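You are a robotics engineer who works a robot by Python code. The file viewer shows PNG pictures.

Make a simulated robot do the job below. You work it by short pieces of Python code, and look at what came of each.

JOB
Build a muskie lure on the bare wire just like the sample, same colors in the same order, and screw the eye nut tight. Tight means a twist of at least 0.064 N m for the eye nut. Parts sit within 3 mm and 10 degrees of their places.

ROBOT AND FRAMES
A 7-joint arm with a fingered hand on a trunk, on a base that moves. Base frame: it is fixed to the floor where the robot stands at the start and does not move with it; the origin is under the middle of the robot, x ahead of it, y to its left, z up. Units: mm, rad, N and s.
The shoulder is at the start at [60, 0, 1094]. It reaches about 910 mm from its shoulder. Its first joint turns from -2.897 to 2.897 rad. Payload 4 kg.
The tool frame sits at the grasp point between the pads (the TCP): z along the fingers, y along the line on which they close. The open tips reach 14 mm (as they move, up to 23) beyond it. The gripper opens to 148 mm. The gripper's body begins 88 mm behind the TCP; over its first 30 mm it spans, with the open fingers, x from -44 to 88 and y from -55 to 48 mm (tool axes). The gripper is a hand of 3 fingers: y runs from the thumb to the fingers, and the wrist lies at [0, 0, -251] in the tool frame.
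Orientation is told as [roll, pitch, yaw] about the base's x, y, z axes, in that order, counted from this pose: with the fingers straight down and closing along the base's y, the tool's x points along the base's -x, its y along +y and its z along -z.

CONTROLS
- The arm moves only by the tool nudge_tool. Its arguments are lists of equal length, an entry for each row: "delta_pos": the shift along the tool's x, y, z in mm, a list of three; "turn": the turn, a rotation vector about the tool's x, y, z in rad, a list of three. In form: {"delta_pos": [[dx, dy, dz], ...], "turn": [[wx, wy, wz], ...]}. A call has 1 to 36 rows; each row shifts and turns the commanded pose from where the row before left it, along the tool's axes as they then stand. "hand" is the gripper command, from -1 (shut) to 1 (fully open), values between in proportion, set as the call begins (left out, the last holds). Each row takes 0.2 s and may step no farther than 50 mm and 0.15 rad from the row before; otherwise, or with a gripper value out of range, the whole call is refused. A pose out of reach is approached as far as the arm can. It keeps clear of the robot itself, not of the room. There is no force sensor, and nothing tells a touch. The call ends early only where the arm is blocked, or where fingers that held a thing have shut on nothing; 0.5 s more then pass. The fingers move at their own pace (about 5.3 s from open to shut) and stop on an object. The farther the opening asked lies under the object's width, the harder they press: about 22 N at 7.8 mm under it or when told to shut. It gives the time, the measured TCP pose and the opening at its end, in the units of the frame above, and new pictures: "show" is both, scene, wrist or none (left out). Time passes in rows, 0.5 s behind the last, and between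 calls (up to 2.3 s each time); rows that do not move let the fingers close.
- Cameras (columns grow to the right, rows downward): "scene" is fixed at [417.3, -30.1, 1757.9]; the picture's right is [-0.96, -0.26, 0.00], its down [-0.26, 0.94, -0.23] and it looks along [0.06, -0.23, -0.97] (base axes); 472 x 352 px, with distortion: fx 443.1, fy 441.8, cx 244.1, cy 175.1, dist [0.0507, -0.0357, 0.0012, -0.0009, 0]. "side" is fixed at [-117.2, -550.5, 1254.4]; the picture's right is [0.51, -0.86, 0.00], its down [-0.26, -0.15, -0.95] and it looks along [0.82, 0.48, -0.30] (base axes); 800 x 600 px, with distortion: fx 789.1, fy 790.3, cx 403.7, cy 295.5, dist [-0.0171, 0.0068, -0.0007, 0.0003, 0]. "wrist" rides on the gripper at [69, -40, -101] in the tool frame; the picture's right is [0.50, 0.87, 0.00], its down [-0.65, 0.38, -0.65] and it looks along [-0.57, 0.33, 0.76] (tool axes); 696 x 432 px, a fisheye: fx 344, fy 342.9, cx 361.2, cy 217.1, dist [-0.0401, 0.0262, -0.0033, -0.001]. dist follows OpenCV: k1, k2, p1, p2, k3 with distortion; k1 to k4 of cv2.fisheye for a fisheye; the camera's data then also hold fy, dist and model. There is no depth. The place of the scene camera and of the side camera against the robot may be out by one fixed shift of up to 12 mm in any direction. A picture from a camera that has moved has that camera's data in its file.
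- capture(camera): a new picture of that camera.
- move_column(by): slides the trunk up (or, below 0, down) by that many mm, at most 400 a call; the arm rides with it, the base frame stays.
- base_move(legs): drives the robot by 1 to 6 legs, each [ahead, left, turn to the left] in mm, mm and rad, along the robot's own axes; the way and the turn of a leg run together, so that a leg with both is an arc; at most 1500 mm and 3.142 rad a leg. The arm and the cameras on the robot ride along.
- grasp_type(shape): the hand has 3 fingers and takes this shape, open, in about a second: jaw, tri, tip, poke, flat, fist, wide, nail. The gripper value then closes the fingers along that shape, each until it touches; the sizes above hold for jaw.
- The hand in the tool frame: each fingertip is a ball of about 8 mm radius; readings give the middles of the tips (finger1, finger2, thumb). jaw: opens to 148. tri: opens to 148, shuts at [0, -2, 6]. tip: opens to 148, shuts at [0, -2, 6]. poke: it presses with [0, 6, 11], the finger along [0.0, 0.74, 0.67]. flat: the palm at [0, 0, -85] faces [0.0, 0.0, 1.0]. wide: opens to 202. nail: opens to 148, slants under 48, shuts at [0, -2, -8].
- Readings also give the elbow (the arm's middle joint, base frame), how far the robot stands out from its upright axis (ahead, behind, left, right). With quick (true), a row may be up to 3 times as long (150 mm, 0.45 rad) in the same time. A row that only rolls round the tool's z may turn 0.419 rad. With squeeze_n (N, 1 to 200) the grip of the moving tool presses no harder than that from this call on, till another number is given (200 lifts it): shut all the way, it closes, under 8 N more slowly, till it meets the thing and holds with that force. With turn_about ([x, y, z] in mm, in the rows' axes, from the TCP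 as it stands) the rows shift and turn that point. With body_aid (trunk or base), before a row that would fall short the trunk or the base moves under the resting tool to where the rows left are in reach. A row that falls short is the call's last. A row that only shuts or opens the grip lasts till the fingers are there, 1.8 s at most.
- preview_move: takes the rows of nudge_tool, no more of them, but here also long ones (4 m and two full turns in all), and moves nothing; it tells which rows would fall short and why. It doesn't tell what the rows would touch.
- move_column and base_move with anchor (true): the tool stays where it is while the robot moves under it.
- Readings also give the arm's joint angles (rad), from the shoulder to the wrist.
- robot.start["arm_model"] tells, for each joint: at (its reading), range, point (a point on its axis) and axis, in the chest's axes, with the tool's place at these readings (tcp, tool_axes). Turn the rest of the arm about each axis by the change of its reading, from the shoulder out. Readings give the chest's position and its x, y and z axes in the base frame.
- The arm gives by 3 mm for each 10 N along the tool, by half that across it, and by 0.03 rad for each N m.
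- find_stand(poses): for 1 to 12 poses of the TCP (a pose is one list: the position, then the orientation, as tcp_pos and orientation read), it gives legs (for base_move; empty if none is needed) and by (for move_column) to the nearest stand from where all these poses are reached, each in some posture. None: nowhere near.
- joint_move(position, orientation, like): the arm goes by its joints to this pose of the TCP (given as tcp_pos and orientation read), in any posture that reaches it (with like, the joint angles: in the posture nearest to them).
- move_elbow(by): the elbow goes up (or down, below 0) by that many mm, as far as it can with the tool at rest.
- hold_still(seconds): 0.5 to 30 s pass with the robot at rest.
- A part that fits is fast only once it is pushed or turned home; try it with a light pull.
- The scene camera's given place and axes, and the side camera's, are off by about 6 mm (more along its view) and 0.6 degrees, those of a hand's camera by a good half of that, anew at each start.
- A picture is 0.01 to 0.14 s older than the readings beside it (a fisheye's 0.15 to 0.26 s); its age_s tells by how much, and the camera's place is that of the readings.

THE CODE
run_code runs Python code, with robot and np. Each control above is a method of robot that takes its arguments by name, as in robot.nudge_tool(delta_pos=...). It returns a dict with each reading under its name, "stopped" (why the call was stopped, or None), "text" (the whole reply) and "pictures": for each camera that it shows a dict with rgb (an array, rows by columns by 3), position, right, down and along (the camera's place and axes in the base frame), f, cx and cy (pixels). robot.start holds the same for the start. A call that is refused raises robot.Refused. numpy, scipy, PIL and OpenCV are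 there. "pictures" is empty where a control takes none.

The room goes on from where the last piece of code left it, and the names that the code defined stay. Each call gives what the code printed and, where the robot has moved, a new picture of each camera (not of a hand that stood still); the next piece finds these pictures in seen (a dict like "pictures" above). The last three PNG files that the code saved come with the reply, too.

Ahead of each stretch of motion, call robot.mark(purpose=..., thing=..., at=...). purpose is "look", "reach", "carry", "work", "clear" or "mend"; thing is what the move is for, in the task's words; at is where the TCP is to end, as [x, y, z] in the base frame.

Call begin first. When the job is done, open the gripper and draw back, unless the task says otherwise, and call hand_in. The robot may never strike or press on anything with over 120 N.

Request:
begin()

```text
The code runs in /workdir/runs/start0.
clock: 0.0
tcp_pos: [280.9, -231.7, 1202.1]
orientation: [0.0, 0.0, 0.001]
opening: 147.8
shape: jaw
fingertips: [[70.8, 40.8, 6.2], [-71.3, 41.2, 6.8], [-0.3, -81.8, 5.7]]
joint angles: [-0.492, -0.302, -1.019, 1.744, -0.255, 1.56, -2.073]
elbow: [1.6, -66.3, 1421.3]
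trunk travel left (down, up): [-529.0, 61.0]
robot x, y, heading: [1.8, 2.1, 0.001]
stands out: [365.0, 285.0, 312.0, 321.0]
chest position: [-0.5, -0.6, 1093.6]
chest axes: [[1.0, 0.0, 0.0], [0.0, 1.0, 0.0], [0.0, 0.0, 1.0]]
at 0 s; pictures: scene, wrist, side
```

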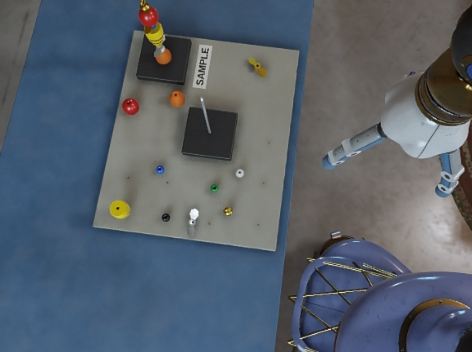

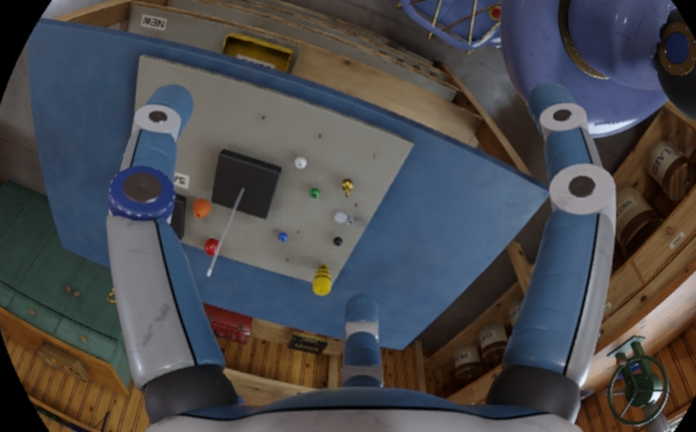

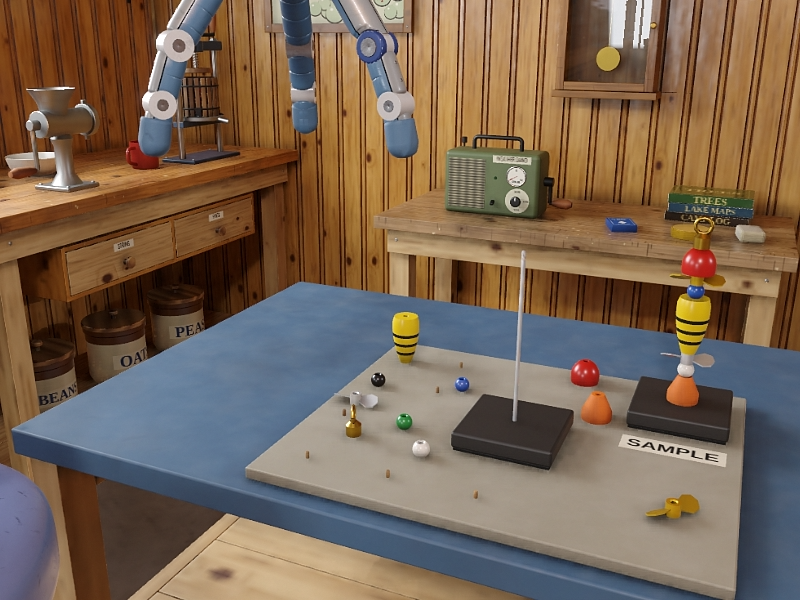

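```python
import numpy as np, cv2
from PIL import Image
print(robot.start.keys())
for k,v in robot.start.items():
    if k not in('pictures',): print(k, v)
P=robot.start['pictures']
for c,p in P.items():
    print(c,{k:v for k,v in p.items() if k!='rgb'})
def crop(p,box,s,name):
    im=Image.fromarray(p['rgb']).crop(box)
    im=im.resize((int(im.width*s),int(im.height*s)),Image.BICUBIC); im.save(name)
crop(P['side'],(600,200,780,460),4,'a.png')
crop(P['side'],(290,230,620,510),3.5,'b.png')
crop(P['scene'],(80,0,320,260),4,'c.png')
```

```text
dict_keys(['stopped', 'text', 'clock', 'tcp_pos', 'orientation', 'opening', 'shape', 'fingertips', 'joint angles', 'elbow', 'trunk travel left (down, up)', 'robot x, y, heading', 'stands out', 'chest position', 'chest axes', 'pictures', 'arm_model'])
stopped None
text clock: 0.0
tcp_pos: [280.9, -231.7, 1202.1]
orientation: [0.0, 0.0, 0.001]
opening: 147.8
shape: jaw
fingertips: [[70.8, 40.8, 6.2], [-71.3, 41.2, 6.8], [-0.3, -81.8, 5.7]]
joint angles: [-0.492, -0.302, -1.019, 1.744, -0.255, 1.56, -2.073]
elbow: [1.6, -66.3, 1421.3]
trunk travel left (down, up): [-529.0, 61.0]
robot x, y, heading: [1.8, 2.1, 0.001]
stands out: [365.0, 285.0, 312.0, 321.0]
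chest position: [-0.5, -0.6, 1093.6]
chest axes: [[1.0, 0.0, 0.0], [0.0, 1.0, 0.0], [0.0, 0.0, 1.0]]
clock 0.0
tcp_pos [280.9, -231.7, 1202.1]
orientation [0.0, 0.0, 0.001]
opening 147.8
shape jaw
fingertips [[70.8, 40.8, 6.2], [-71.3, 41.2, 6.8], [-0.3, -81.8, 5.7]]
joint angles [-0.492, -0.302, -1.019, 1.744, -0.255, 1.56, -2.073]
elbow [1.6, -66.3, 1421.3]
trunk travel left (down, up) [-529.0, 61.0]
robot x, y, heading [1.8, 2.1, 0.001]
stands out [365.0, 285.0, 312.0, 321.0]
chest position [-0.5, -0.6, 1093.6]
chest axes [[1.0, 0.0, 0.0], [0.0, 1.0, 0.0], [0.0, 0.0, 1.0]]
arm_model {'at': [-0.49253, -0.30159, -1.01892, 1.74358, -0.25569, 1.55945, -2.07345], 'range': [[-2.86234, 2.86234], [-1.46608, 2.05949], [-2.56563, 2.56563], [0.03491, 2.56563], [-2.86234, 2.86234], [-2.00713, 2.00713], [-3.00197, 3.00197]], 'point': [[60.0, 0.0, -161.7], [60.0, 0.0, 0.2], [33.6, -14.2, 96.6], [2.8, -66.0, 327.3], [89.3, -124.2, 361.5], [282.0, -230.1, 359.1], [282.1, -230.1, 289.1]], 'axis': [[0.0, 0.0, -1.0], [-0.4729, 0.8811, 0.0], [-0.2617, -0.1404, 0.9549], [0.4685, 0.8465, 0.2529], [0.8762, -0.4818, -0.0107], [0.4818, 0.8763, 0.0], [0.0005, -0.0003, -1.0]], 'slides': [False, False, False, False, False, False, False], 'tcp': [282.2, -230.2, 108.5], 'tool_axes': [[-1.0, 0.0001, -0.0005], [0.0001, 1.0, -0.0003], [0.0005, -0.0003, -1.0]]}
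scene {'position': array([ 417.3,  -30.1, 1757.9]), 'right': array([-0.9648, -0.2631,  0.    ]), 'down': array([-0.2558,  0.9378, -0.2346]), 'along': array([ 0.0617, -0.2263, -0.9721]), 'f': 443.1, 'cx': 244.1, 'cy': 175.1, 'fy': 441.8, 'dist': array([ 0.0507, -0.0357,  0.0012, -0.0009,  0.    ]), 'model': 'radial', 'age_s': 0.086}
wrist {'position': array([ 213.1, -271.1, 1302.8]), 'right': array([-5.006e-01,  8.657e-01, -4.000e-04]), 'down': array([0.6542, 0.3787, 0.6547]), 'along': array([ 0.5669,  0.3275, -0.7559]), 'f': 344.0, 'cx': 361.2, 'cy': 217.1, 'fy': 342.9, 'dist': array([-0.0401,  0.0262, -0.0033, -0.001 ]), 'model': 'fisheye', 'age_s': 0.196}
side {'position': array([-117.2, -550.5, 1254.4]), 'right': array([ 0.5072, -0.8619,  0.    ]), 'down': array([-0.2618, -0.1541, -0.9528]), 'along': array([ 0.8211,  0.4832, -0.3038]), 'f': 789.1, 'cx': 403.7, 'cy': 295.5, 'fy': 790.3, 'dist': array([-0.0171,  0.0068, -0.0007,  0.0003,  0.    ]), 'model': 'radial', 'age_s': 0.096}
at 0 s; pictures: a.png, b.png, c.png
```

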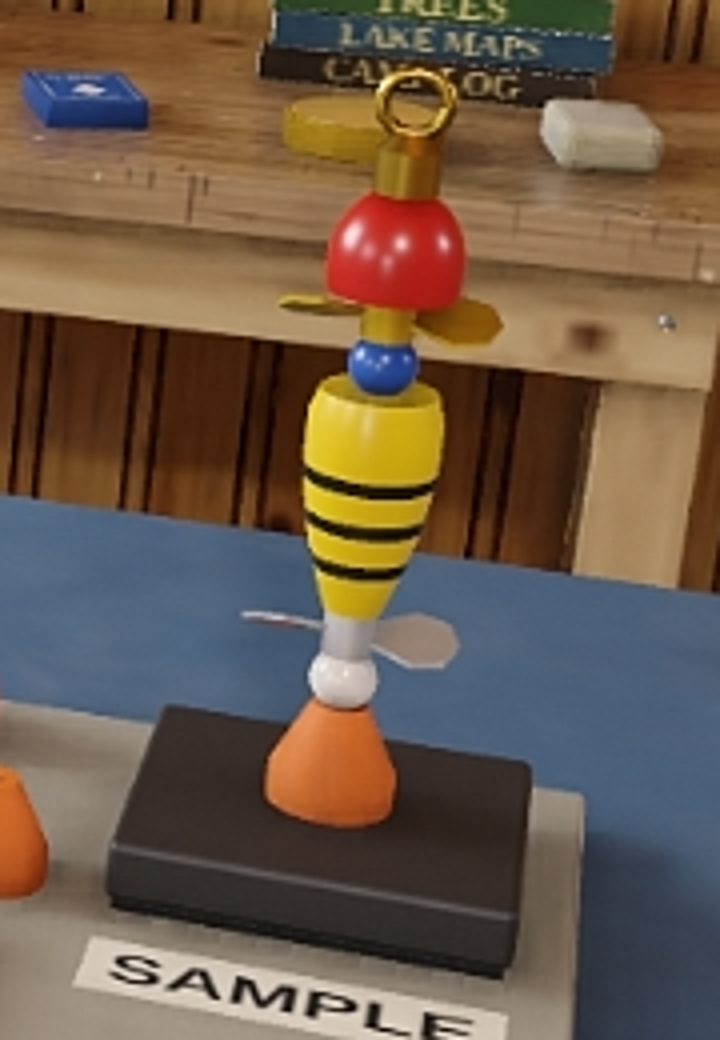

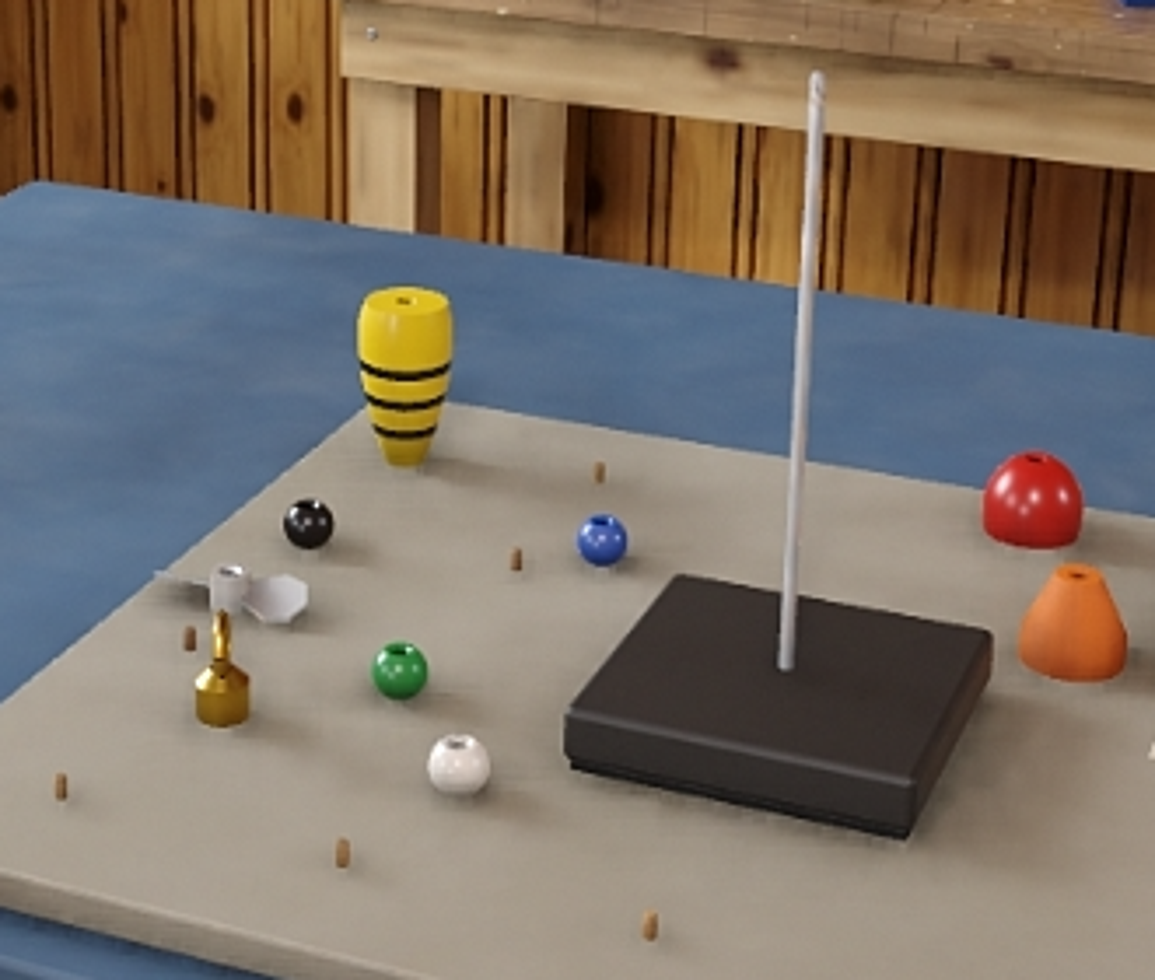

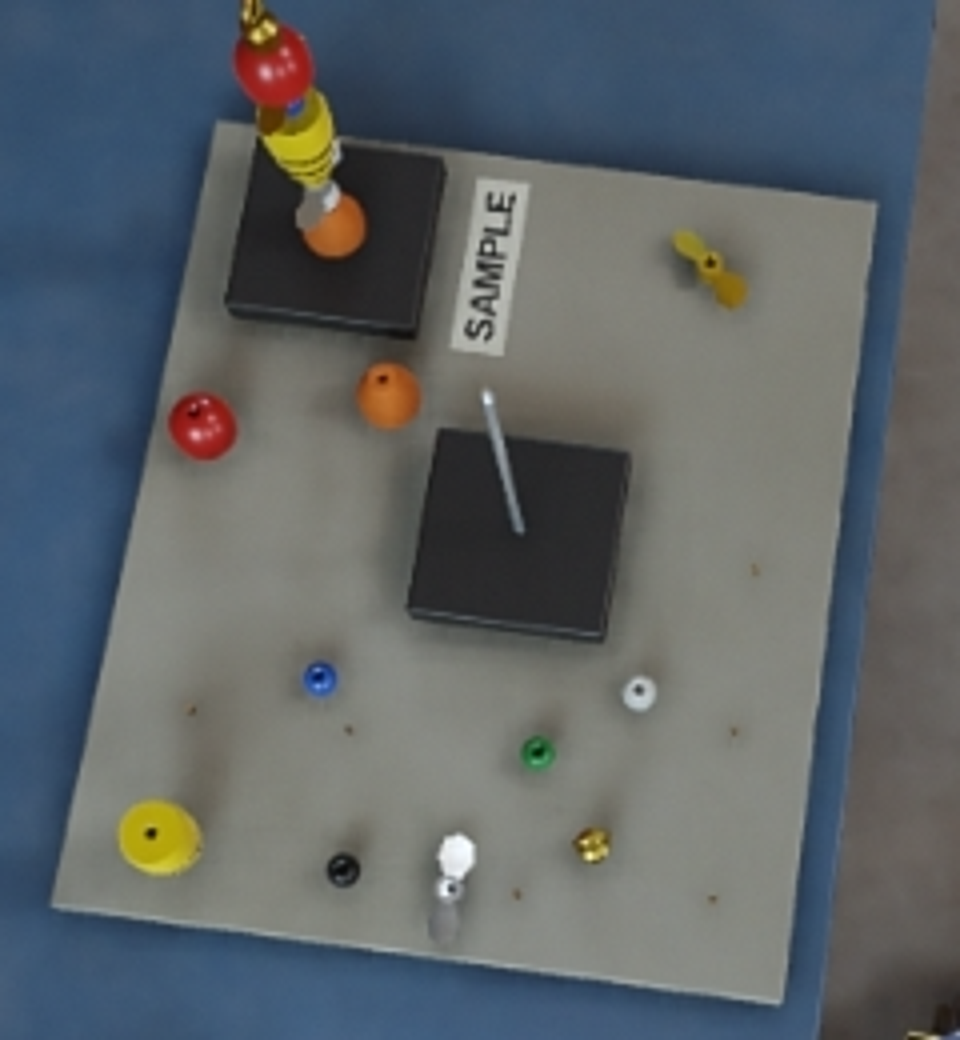

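```python
from scipy.spatial.transform import Rotation as Rot
from scipy.optimize import least_squares
def camR(p):
    R=np.array([p['right'],p['down'],p['along']],float)
    u,s,vt=np.linalg.svd(R); return u@vt
def proj(p,X):
    X=np.atleast_2d(np.array(X,float)); c=(X-p['position'])@camR(p).T
    x=c[:,0]/c[:,2]; y=c[:,1]/c[:,2]; d=p['dist']
    if p['model']=='fisheye':
        r=np.hypot(c[:,0],c[:,1]); th=np.arctan2(r,c[:,2])
        td=th*(1+d[0]*th**2+d[1]*th**4+d[2]*th**6+d[3]*th**8)
        xd=td*c[:,0]/np.maximum(r,1e-9); yd=td*c[:,1]/np.maximum(r,1e-9)
    else:
        r2=x*x+y*y; k=1+d[0]*r2+d[1]*r2**2+d[4]*r2**3
        xd=x*k+2*d[2]*x*y+d[3]*(r2+2*x*x); yd=y*k+d[2]*(r2+2*y*y)+2*d[3]*x*y
    return np.stack([p['f']*xd+p['cx'],p['fy']*yd+p['cy']],1)
def ray(p,uv):
    K=np.array([[p['f'],0,p['cx']],[0,p['fy'],p['cy']],[0,0,1]])
    d=np.array(p['dist'],float)
    if p['model']=='fisheye':
        xd=(uv[0]-p['cx'])/p['f']; yd=(uv[1]-p['cy'])/p['fy']; td=np.hypot(xd,yd); th=td
        for i in range(20): th=td/(1+d[0]*th**2+d[1]*th**4+d[2]*th**6+d[3]*th**8)
        v=np.array([np.sin(th)*xd/td,np.sin(th)*yd/td,np.cos(th)])
    else:
        n=cv2.undistortPoints(np.array([[uv]],float),K,d)[0,0]; v=np.array([n[0],n[1],1]); v/=np.linalg.norm(v)
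    return np.array(p['position'],float), camR(p).T@v
def tri(obs):
    A=np.zeros((3,3)); b=np.zeros(3); rs=[ray(p,uv) for p,uv in obs]
    for o,d in rs:
        M=np.eye(3)-np.outer(d,d); A+=M; b+=M@o
    X=np.linalg.solve(A,b)
    return X,[float(np.linalg.norm(np.cross(X-o,d))) for o,d in rs]
def onz(p,uv,z):
    o,d=ray(p,uv); return o+d*(z-o[2])/d[2]
from PIL import ImageDraw
def zoom(p,box,s,name=None,pts=(),grid=10):
    x0,y0,x1,y1=[int(b) for b in box]
    im=Image.fromarray(p['rgb']).crop((x0,y0,x1,y1)).resize(((x1-x0)*s,(y1-y0)*s),Image.BICUBIC)
    d=ImageDraw.Draw(im)
    if grid:
        for x in range((x0//grid+1)*grid,x1,grid):
            X=(x-x0+.5)*s; d.line([(X,0),(X,8)],fill='cyan'); d.text((X+2,8),str(x),fill='cyan')
        for y in range((y0//grid+1)*grid,y1,grid):
            Y=(y-y0+.5)*s; d.line([(0,Y),(8,Y)],fill='cyan'); d.text((10,Y-5),str(y),fill='cyan')
    for q in pts:
        X=(q[0]-x0+.5)*s;Y=(q[1]-y0+.5)*s; d.ellipse([X-1.5,Y-1.5,X+1.5,Y+1.5],fill='magenta')
    if name: im.save(name)
    return im
P0=P
zoom(P['wrist'],(180,130,380,310),6,'a.png')
zoom(P['side'],(120,0,440,170),4,'b.png')
zoom(P['scene'],(310,60,472,220),6,'c.png')
```

```text
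at 0 s; pictures: a.png, b.png, c.png
```

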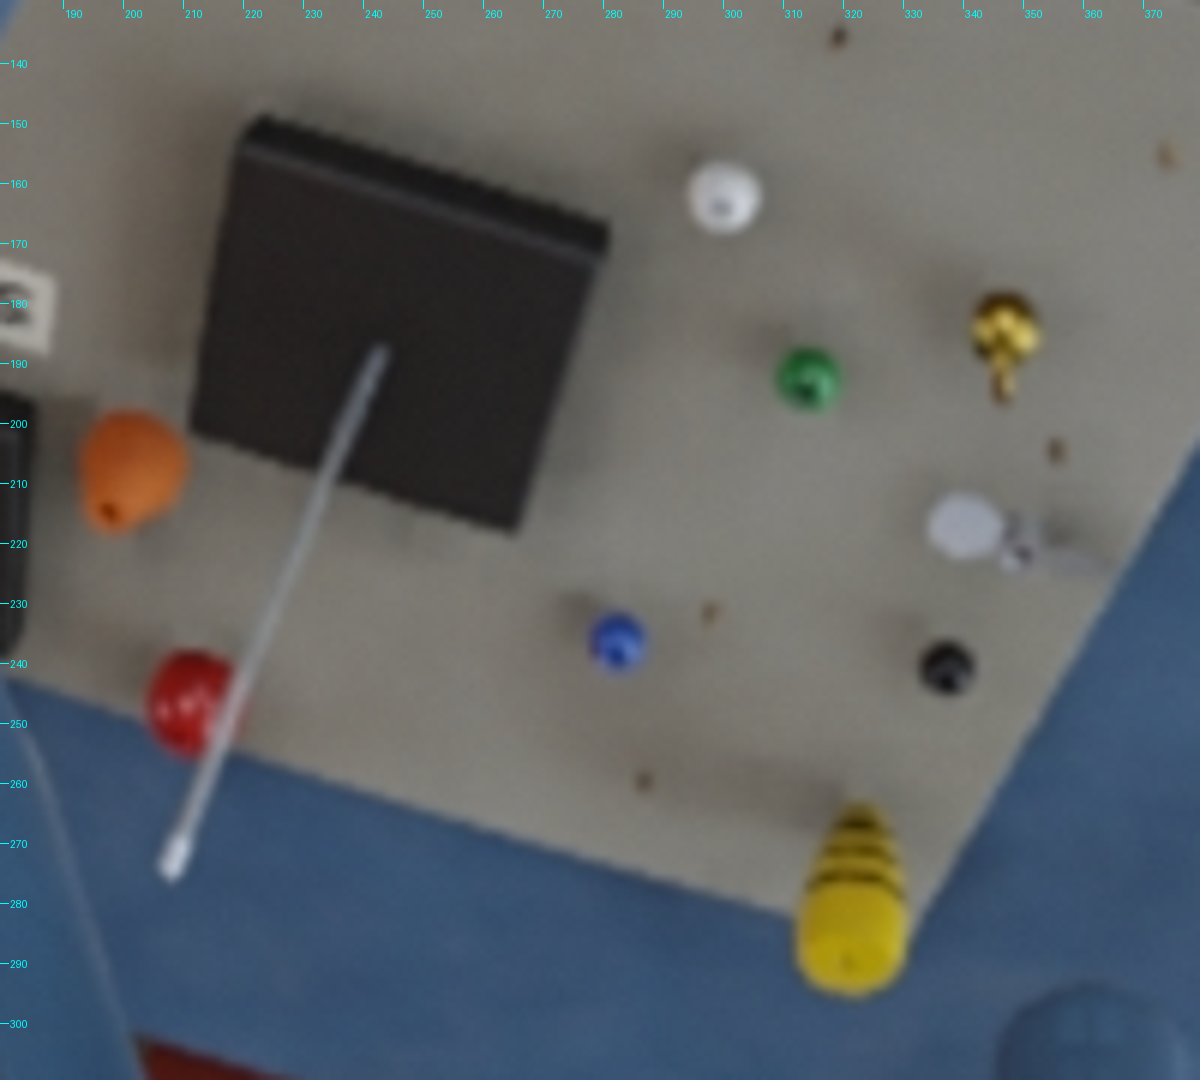

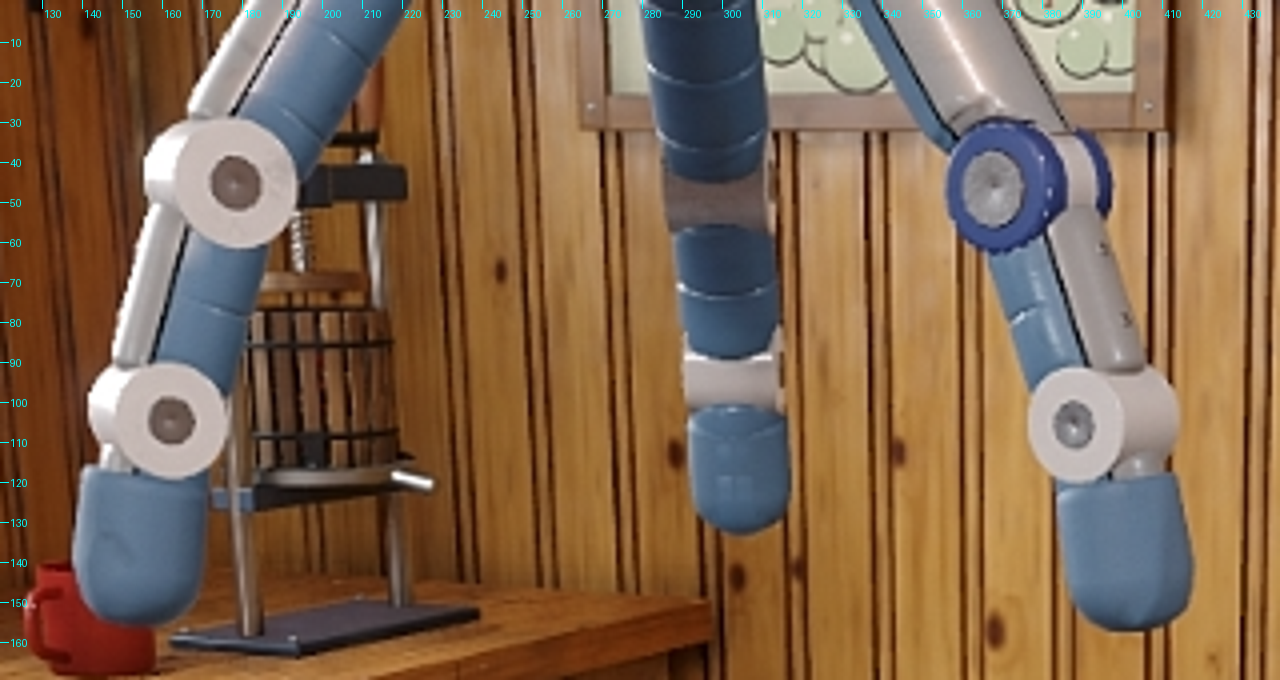

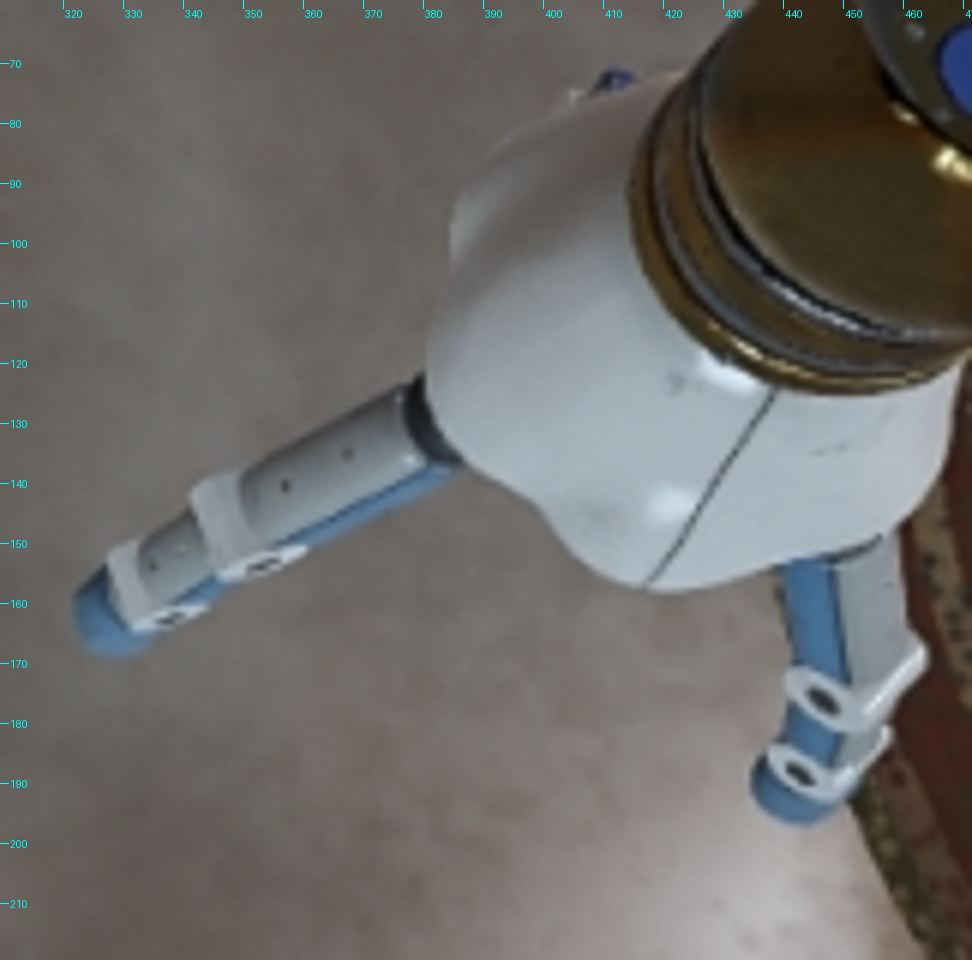

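```python
S=lambda X,Y:(X/3.5+290-.5,Y/3.5+230-.5)
C=lambda X,Y:(X/4+80-.5,Y/4-.5)
W=lambda X,Y:(X/6+180-.5,Y/6+130-.5)
obs0={
'white':dict(side=S(459,766),scene=C(639,694),wrist=W(724,197)),
'green':dict(side=S(400,670),scene=C(538,753),wrist=W(809,378)),
'blue':dict(side=S(602,540),scene=C(320,679),wrist=W(618,642)),
'black':dict(side=S(308,523),scene=C(344,870),wrist=W(947,668)),
'wtop':dict(side=S(817,76),scene=C(487,394),wrist=W(172,871)),
'wbot':dict(side=S(787,667),scene=C(520,531),wrist=W(381,351)),
'otop':dict(side=S(1076,572),scene=C(383,379),wrist=W(109,511)),
'ytop':dict(side=S(405,299),scene=C(151,833),wrist=W(849,962)),
'rtop':dict(side=S(1035,457),scene=C(194,412)),
'stop':dict(side=S(230,571),scene=C(451,888),wrist=W(1021,553)),
'p1':dict(side=S(342,853),scene=C(734,732),wrist=W(839,36)),
'p2':dict(side=S(61,786),scene=C(713,899),wrist=W(1165,156)),
'p3':dict(side=S(189,638),scene=C(518,894),wrist=W(1056,450)),
'p4':dict(side=S(516,559),scene=C(349,730),wrist=W(710,613)),
'p5':dict(side=S(600,472),scene=C(192,710),wrist=W(644,780)),
'nut':dict(side=S(222,700),scene=C(592,846),wrist=W(1006,328)),
}
for k,o in obs0.items():
    X,r=tri([(P0[c],uv) for c,uv in o.items()])
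    X2,r2=tri([(P0[c],uv) for c,uv in o.items() if c!='wrist'])
    print(k,X.round(1),np.round(r,1),X2.round(1),np.round(r2,1))
def toolR(o):
    return Rot.from_euler('xyz',o).as_matrix()@np.diag([-1.,1,-1])
st=robot.start
tips=np.array(st['tcp_pos'])+np.array(st['fingertips'])@toolR(st['orientation']).T
print(tips)
for c in P0: print(c,proj(P0[c],tips))
zoom(P0['side'],(120,0,440,170),4,'b.png',pts=proj(P0['side'],tips))
zoom(P0['scene'],(310,60,472,220),6,'c.png',pts=proj(P0['scene'],tips))
zoom(P0['wrist'],(0,0,696,432),2,'a.png',pts=proj(P0['wrist'],tips),grid=50)
```

```text
white [ 478.7 -224.5  887.3] [ 6.  10.6  5.8] [ 478.5 -227.8  886.9] [8. 8.]
green [ 518.6 -182.4  887.6] [ 5.8 10.3  5.1] [ 519.1 -185.1  887.4] [7.9 7.9]
blue [ 635.6 -190.3  885.4] [ 5.5 10.8  5.4] [ 636.3 -192.9  886. ] [8.1 8.1]
black [ 594.2 -102.5  887. ] [5.2 9.  3.9] [ 595.1 -104.2  887.1] [7.1 7.1]
wtop [ 559.4 -286.7 1070.8] [ 4.4 12.1  7.8] [ 559.7 -290.2 1072.9] [8.2 8.2]
wbot [ 558.7 -287.   897.8] [ 5.4 12.2  7.1] [ 558.9 -290.7  898.8] [8.7 8.7]
otop [ 648.2 -343.9  904.8] [ 5.9 13.5  7.7] [ 648.2 -347.4  907.1] [9.7 9.7]
ytop [674.9 -91.4 937.9] [4.3 8.8 4.6] [676.1 -93.1 939.2] [6.5 6.5]
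rtop [ 736.5 -305.7  904.4] [9.4 9.4] [ 736.5 -305.7  904.4] [9.4 9.4]
stop [ 540.3 -107.6  892.3] [5.1 8.6 3.6] [ 541.1 -109.2  892.1] [6.8 6.8]
p1 [ 427.3 -218.9  884.6] [ 6.4 10.5  5.5] [ 426.9 -222.1  884.1] [8.1 8.1]
p2 [ 416.3 -136.5  885.9] [6.6 8.3 3.6] [ 415.7 -138.5  884.8] [7.2 7.2]
p3 [ 509.  -114.   884.6] [5.8 8.5 3.3] [ 509.4 -115.7  884. ] [7.1 7.1]
p4 [ 614.1 -170.   882.1] [ 5.5 10.4  5. ] [ 615.  -172.3  882.6] [7.9 7.9]
p5 [ 694.  -159.8  881. ] [4.6 9.9 5.2] [ 695.  -162.1  882.1] [7.2 7.2]
nut [ 480.3 -145.4  885.5] [6.  9.4 4.4] [ 480.4 -147.8  884.6] [7.5 7.5]
[[ 210.05923541 -190.97082039 1195.9       ]
 [ 352.15876436 -190.42872061 1195.3       ]
 [ 281.28179984 -313.4996591  1196.4       ]]
scene [[433.78595498 201.73018665]
 [324.54134249 173.80046101]
 [396.45967433 101.86379055]]
wrist [[555.35733426 103.50079874]
 [361.67106599 308.61688536]
 [166.99748483 104.68896897]]
side [[157.53968608 149.17713316]
 [305.00352283 128.51857816]
 [400.00362087 148.27815747]]
at 0 s; pictures: b.png, c.png, a.png
```

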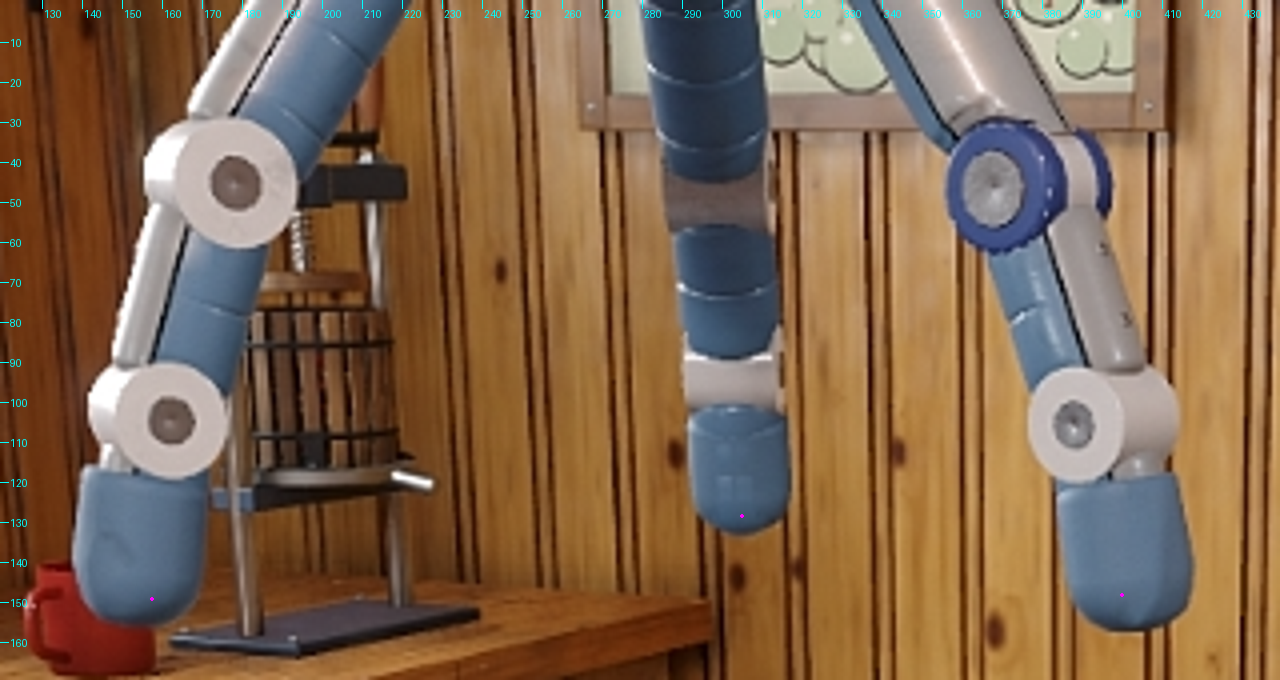

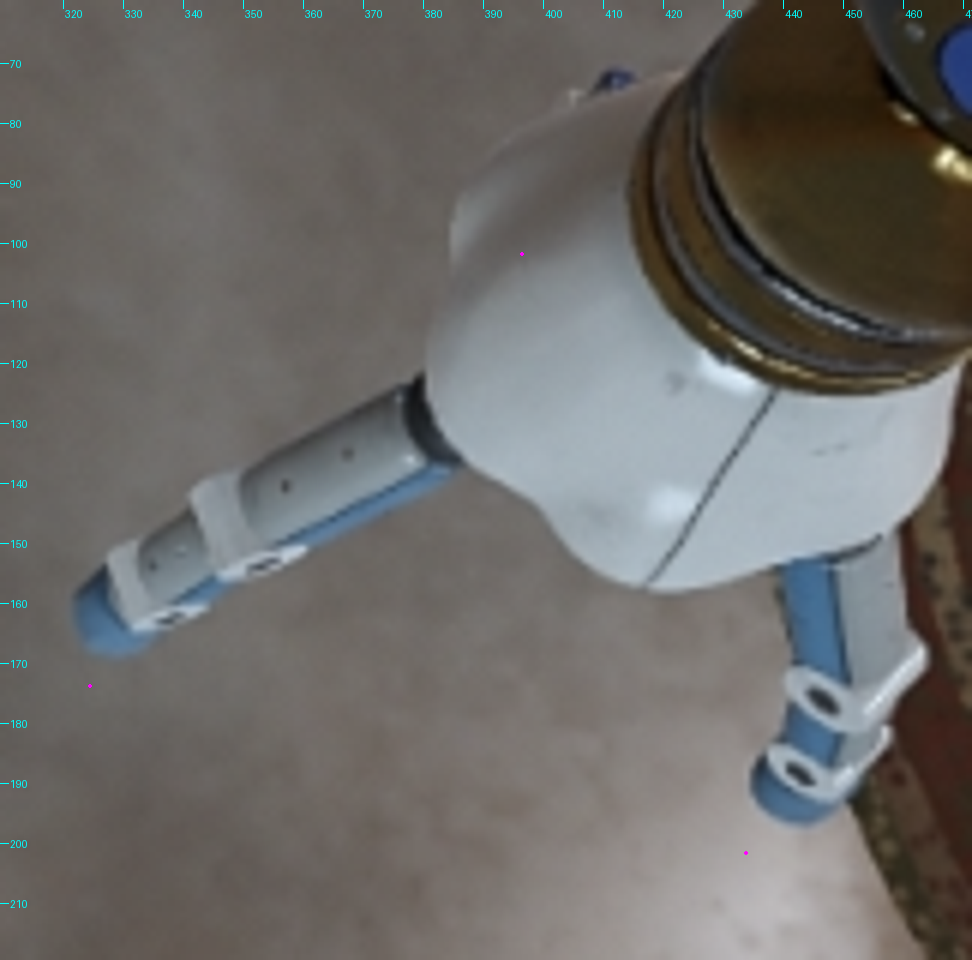

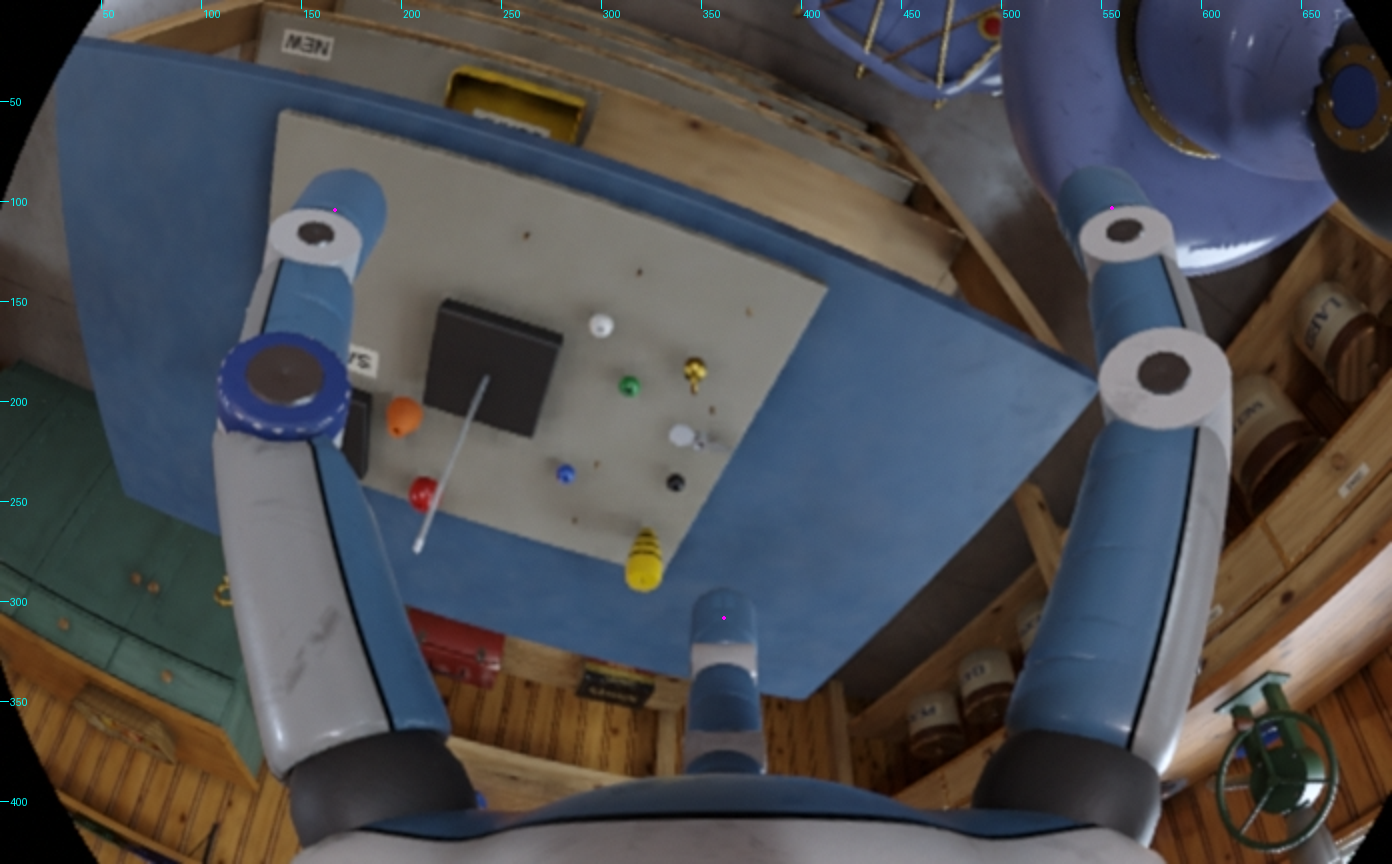

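```python
zoom(P0['side'],(560,345,760,465),7,'a.png')
zoom(P0['side'],(325,300,445,465),8,'b.png')
im1=zoom(P0['side'],(505,240,545,290),14); im2=zoom(P0['side'],(675,210,735,260),14); im3=zoom(P0['side'],(635,480,715,530),10)
im=Image.new('RGB',(1400,1200)); im.paste(im1,(0,0)); im.paste(im2,(560,0)); im.paste(im3,(0,700)); im.paste(zoom(P0['scene'],(240,50,276,82),15),(820,700)); im.save('c.png')
```

```text
at 0 s; pictures: a.png, b.png, c.png
```

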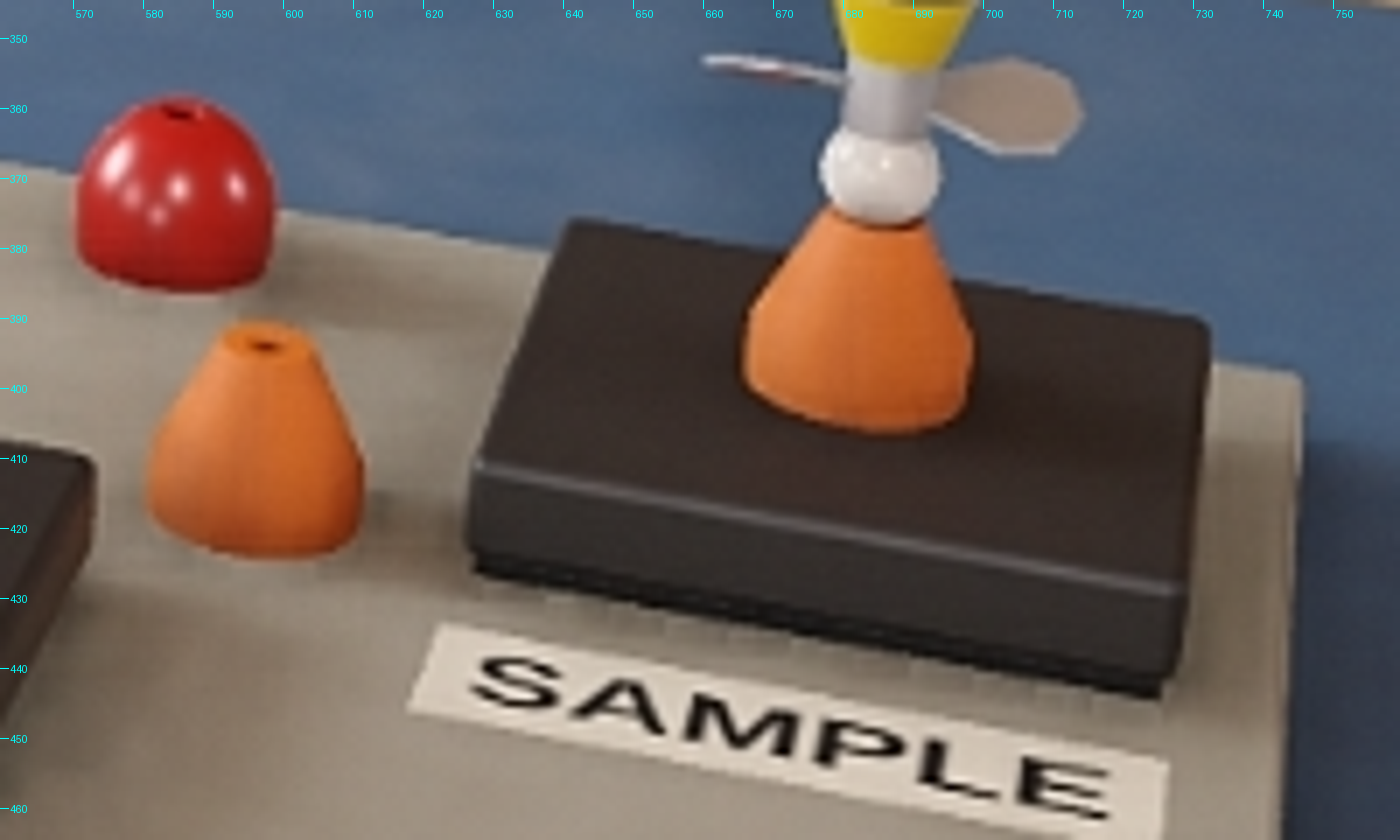

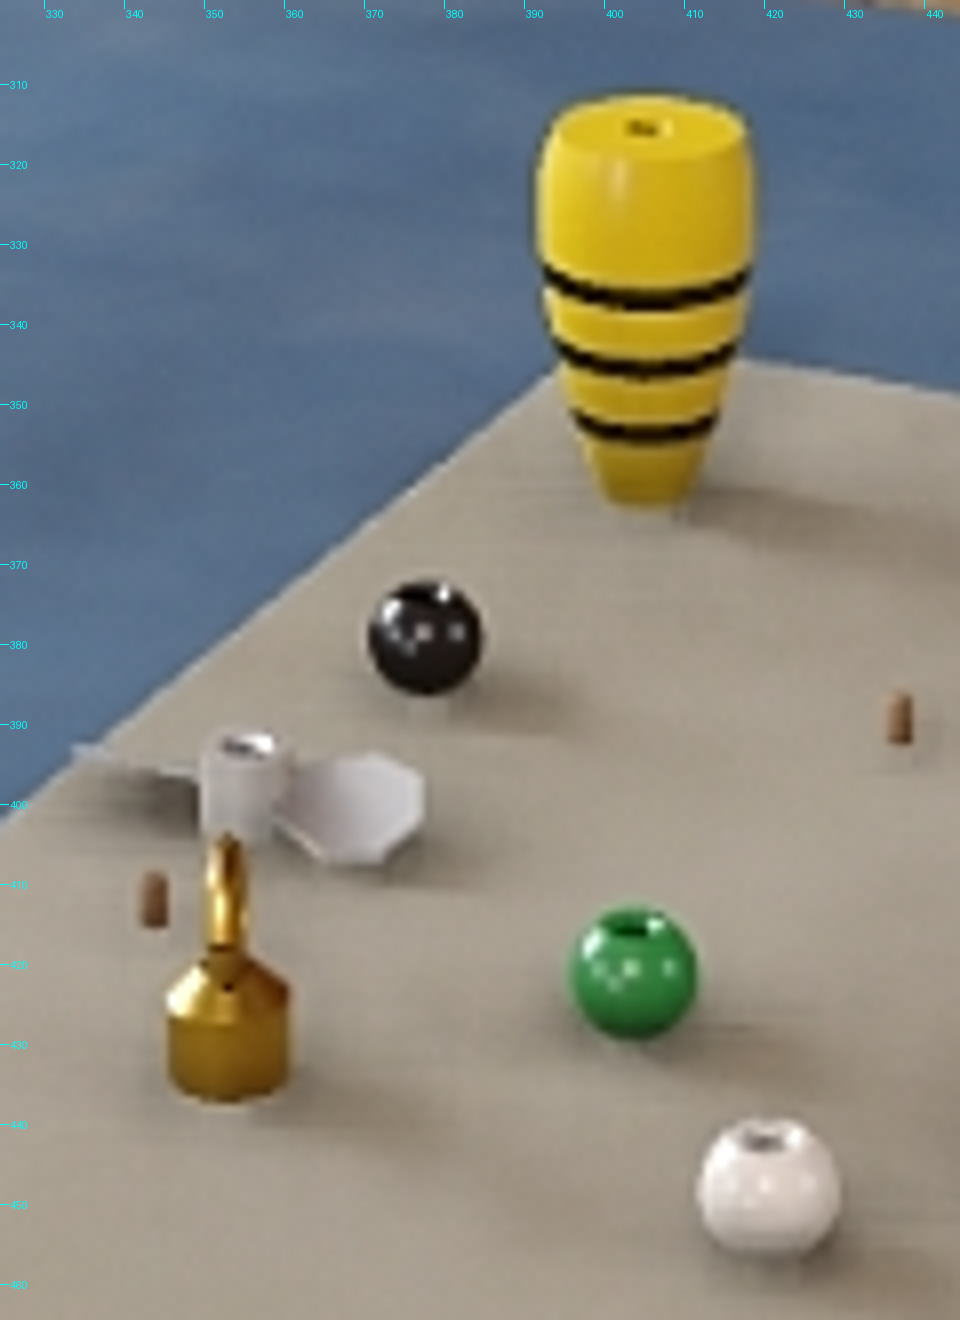

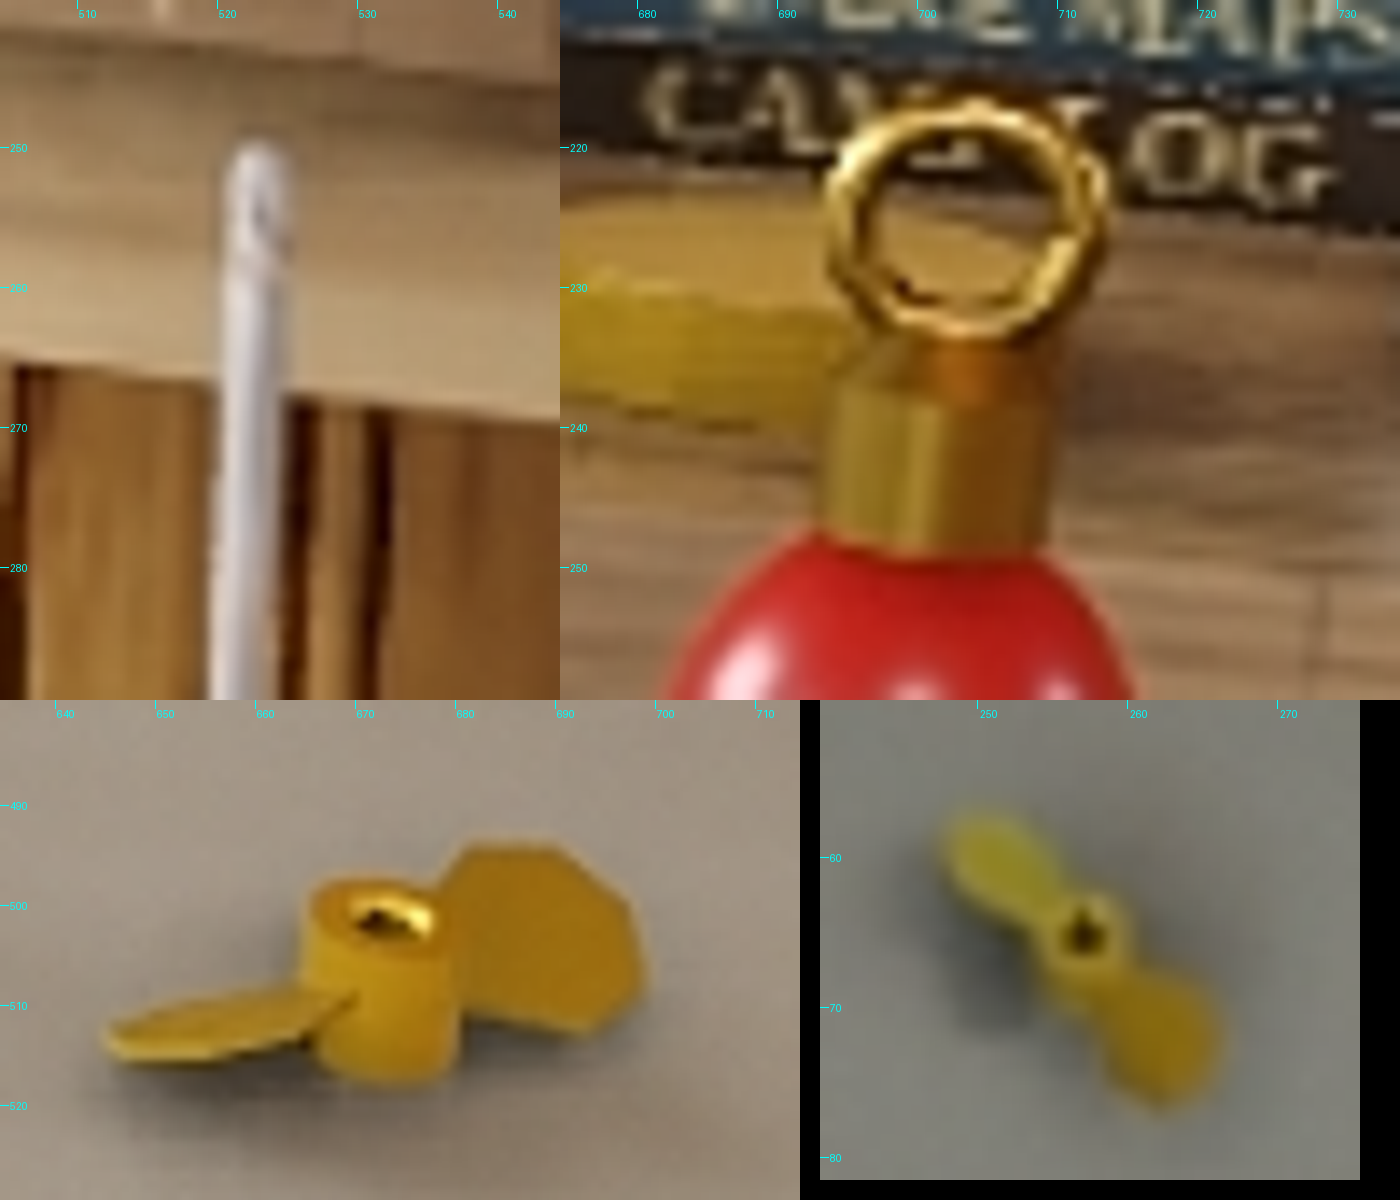

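```python
for i in range(3):
    r=robot.capture(camera='wrist')
    print({k:v for k,v in r.items() if k not in('pictures',)})
    p=r['pictures']['wrist']; print(p['position'],p['right'],np.abs(p['rgb'].astype(float)-P0['wrist']['rgb']).mean())
r=robot.capture(camera='side'); print(np.abs(r['pictures']['side']['rgb'].astype(float)-P0['side']['rgb']).mean())
print([m for m in dir(robot) if not m.startswith('_')])
```

```text
{'stopped': None, 'text': 'taken', 'taken': ''}
[ 213.1 -271.1 1302.8] [-5.006e-01  8.657e-01 -4.000e-04] 1.5741550039023697
{'stopped': None, 'text': 'taken', 'taken': ''}
[ 213.1 -271.1 1302.8] [-5.006e-01  8.657e-01 -4.000e-04] 2.362464745636441
{'stopped': None, 'text': 'taken', 'taken': ''}
[ 213.1 -271.1 1302.8] [-5.006e-01  8.657e-01 -4.000e-04] 0.999598676741876
0.8339305555555555
['Refused', 'start']
at 0 s; pictures: none, as the robot has not moved
```

```python
def grab(cam,n=4):
    ps=[robot.capture(camera=cam)['pictures'][cam] for i in range(n)]
    p=dict(ps[-1]); p['f32']=np.mean([q['rgb'].astype(np.float32) for q in ps],0); p['rgb']=p['f32'].round().astype(np.uint8); return p
P0={c:grab(c,6) for c in ('scene','side','wrist')}
def tiles(items,name,h=12,s=12,cols=5):
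    # items: (label,pic,(u,v)); centre cross is at given (u,v)
    n=len(items); T=2*h*s; rows=(n+cols-1)//cols
    im=Image.new('RGB',(min(n,cols)*T,rows*T))
    for i,(lab,p,uv) in enumerate(items):
        M=np.array([[1/s,0,uv[0]-(T/2-.5)/s],[0,1/s,uv[1]-(T/2-.5)/s]])
        t=Image.fromarray(cv2.warpAffine(p['rgb'],M,(T,T),flags=cv2.INTER_CUBIC|cv2.WARP_INVERSE_MAP))
        d=ImageDraw.Draw(t); c=T/2
        d.ellipse([c-2,c-2,c+1,c+1],fill='magenta'); d.text((3,3),'%s %.1f %.1f'%(lab,uv[0],uv[1]),fill='cyan'); d.rectangle([0,0,T-1,T-1],outline='white')
        im.paste(t,((i%cols)*T,(i//cols)*T))
    im.save(name)
A7=lambda X,Y:(X/7+560-.5,Y/7+345-.5)
B8=lambda X,Y:(X/8+325-.5,Y/8+300-.5)
obs0['white']['side']=B8(768,1186); obs0['green']['side']=B8(634,973); obs0['black']['side']=B8(425,637)
obs0['ytop']['side']=B8(646,127); obs0['stop']['side']=B8(246,745); obs0['p3']['side']=B8(154,900); obs0['p4']['side']=B8(900,718)
obs0['otop']['side']=A7(266,344); obs0['rtop']['side']=A7(178,109)
obs0.update({
'gtop':dict(side=(672.9,501.0),scene=(257.0,64.9)),
'p6':dict(side=S(650,926),scene=C(755,570),wrist=(263,117.3)),
'bc1':dict(side=(246,467),scene=C(783,1003),wrist=(413.5,144)),
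'bc2':dict(scene=C(877,203),wrist=(140,55.5)),
'bc3':dict(side=A7(1302,373),scene=C(217,121)),
'l1':dict(side=A7(407,711),scene=C(502,355),wrist=W(56,278)),
'l2':dict(side=A7(443,622),scene=C(451,349),wrist=W(47,356)),
'l3':dict(side=A7(1169,763),scene=C(479,178)),
})
for c,nm in (('side','a.png'),('scene','b.png'),('wrist','c.png')):
    tiles([(k,P0[c],o[c]) for k,o in obs0.items() if c in o],nm,h=10,s=10,cols=6)
```

```text
at 0 s; pictures: a.png, b.png, c.png
```

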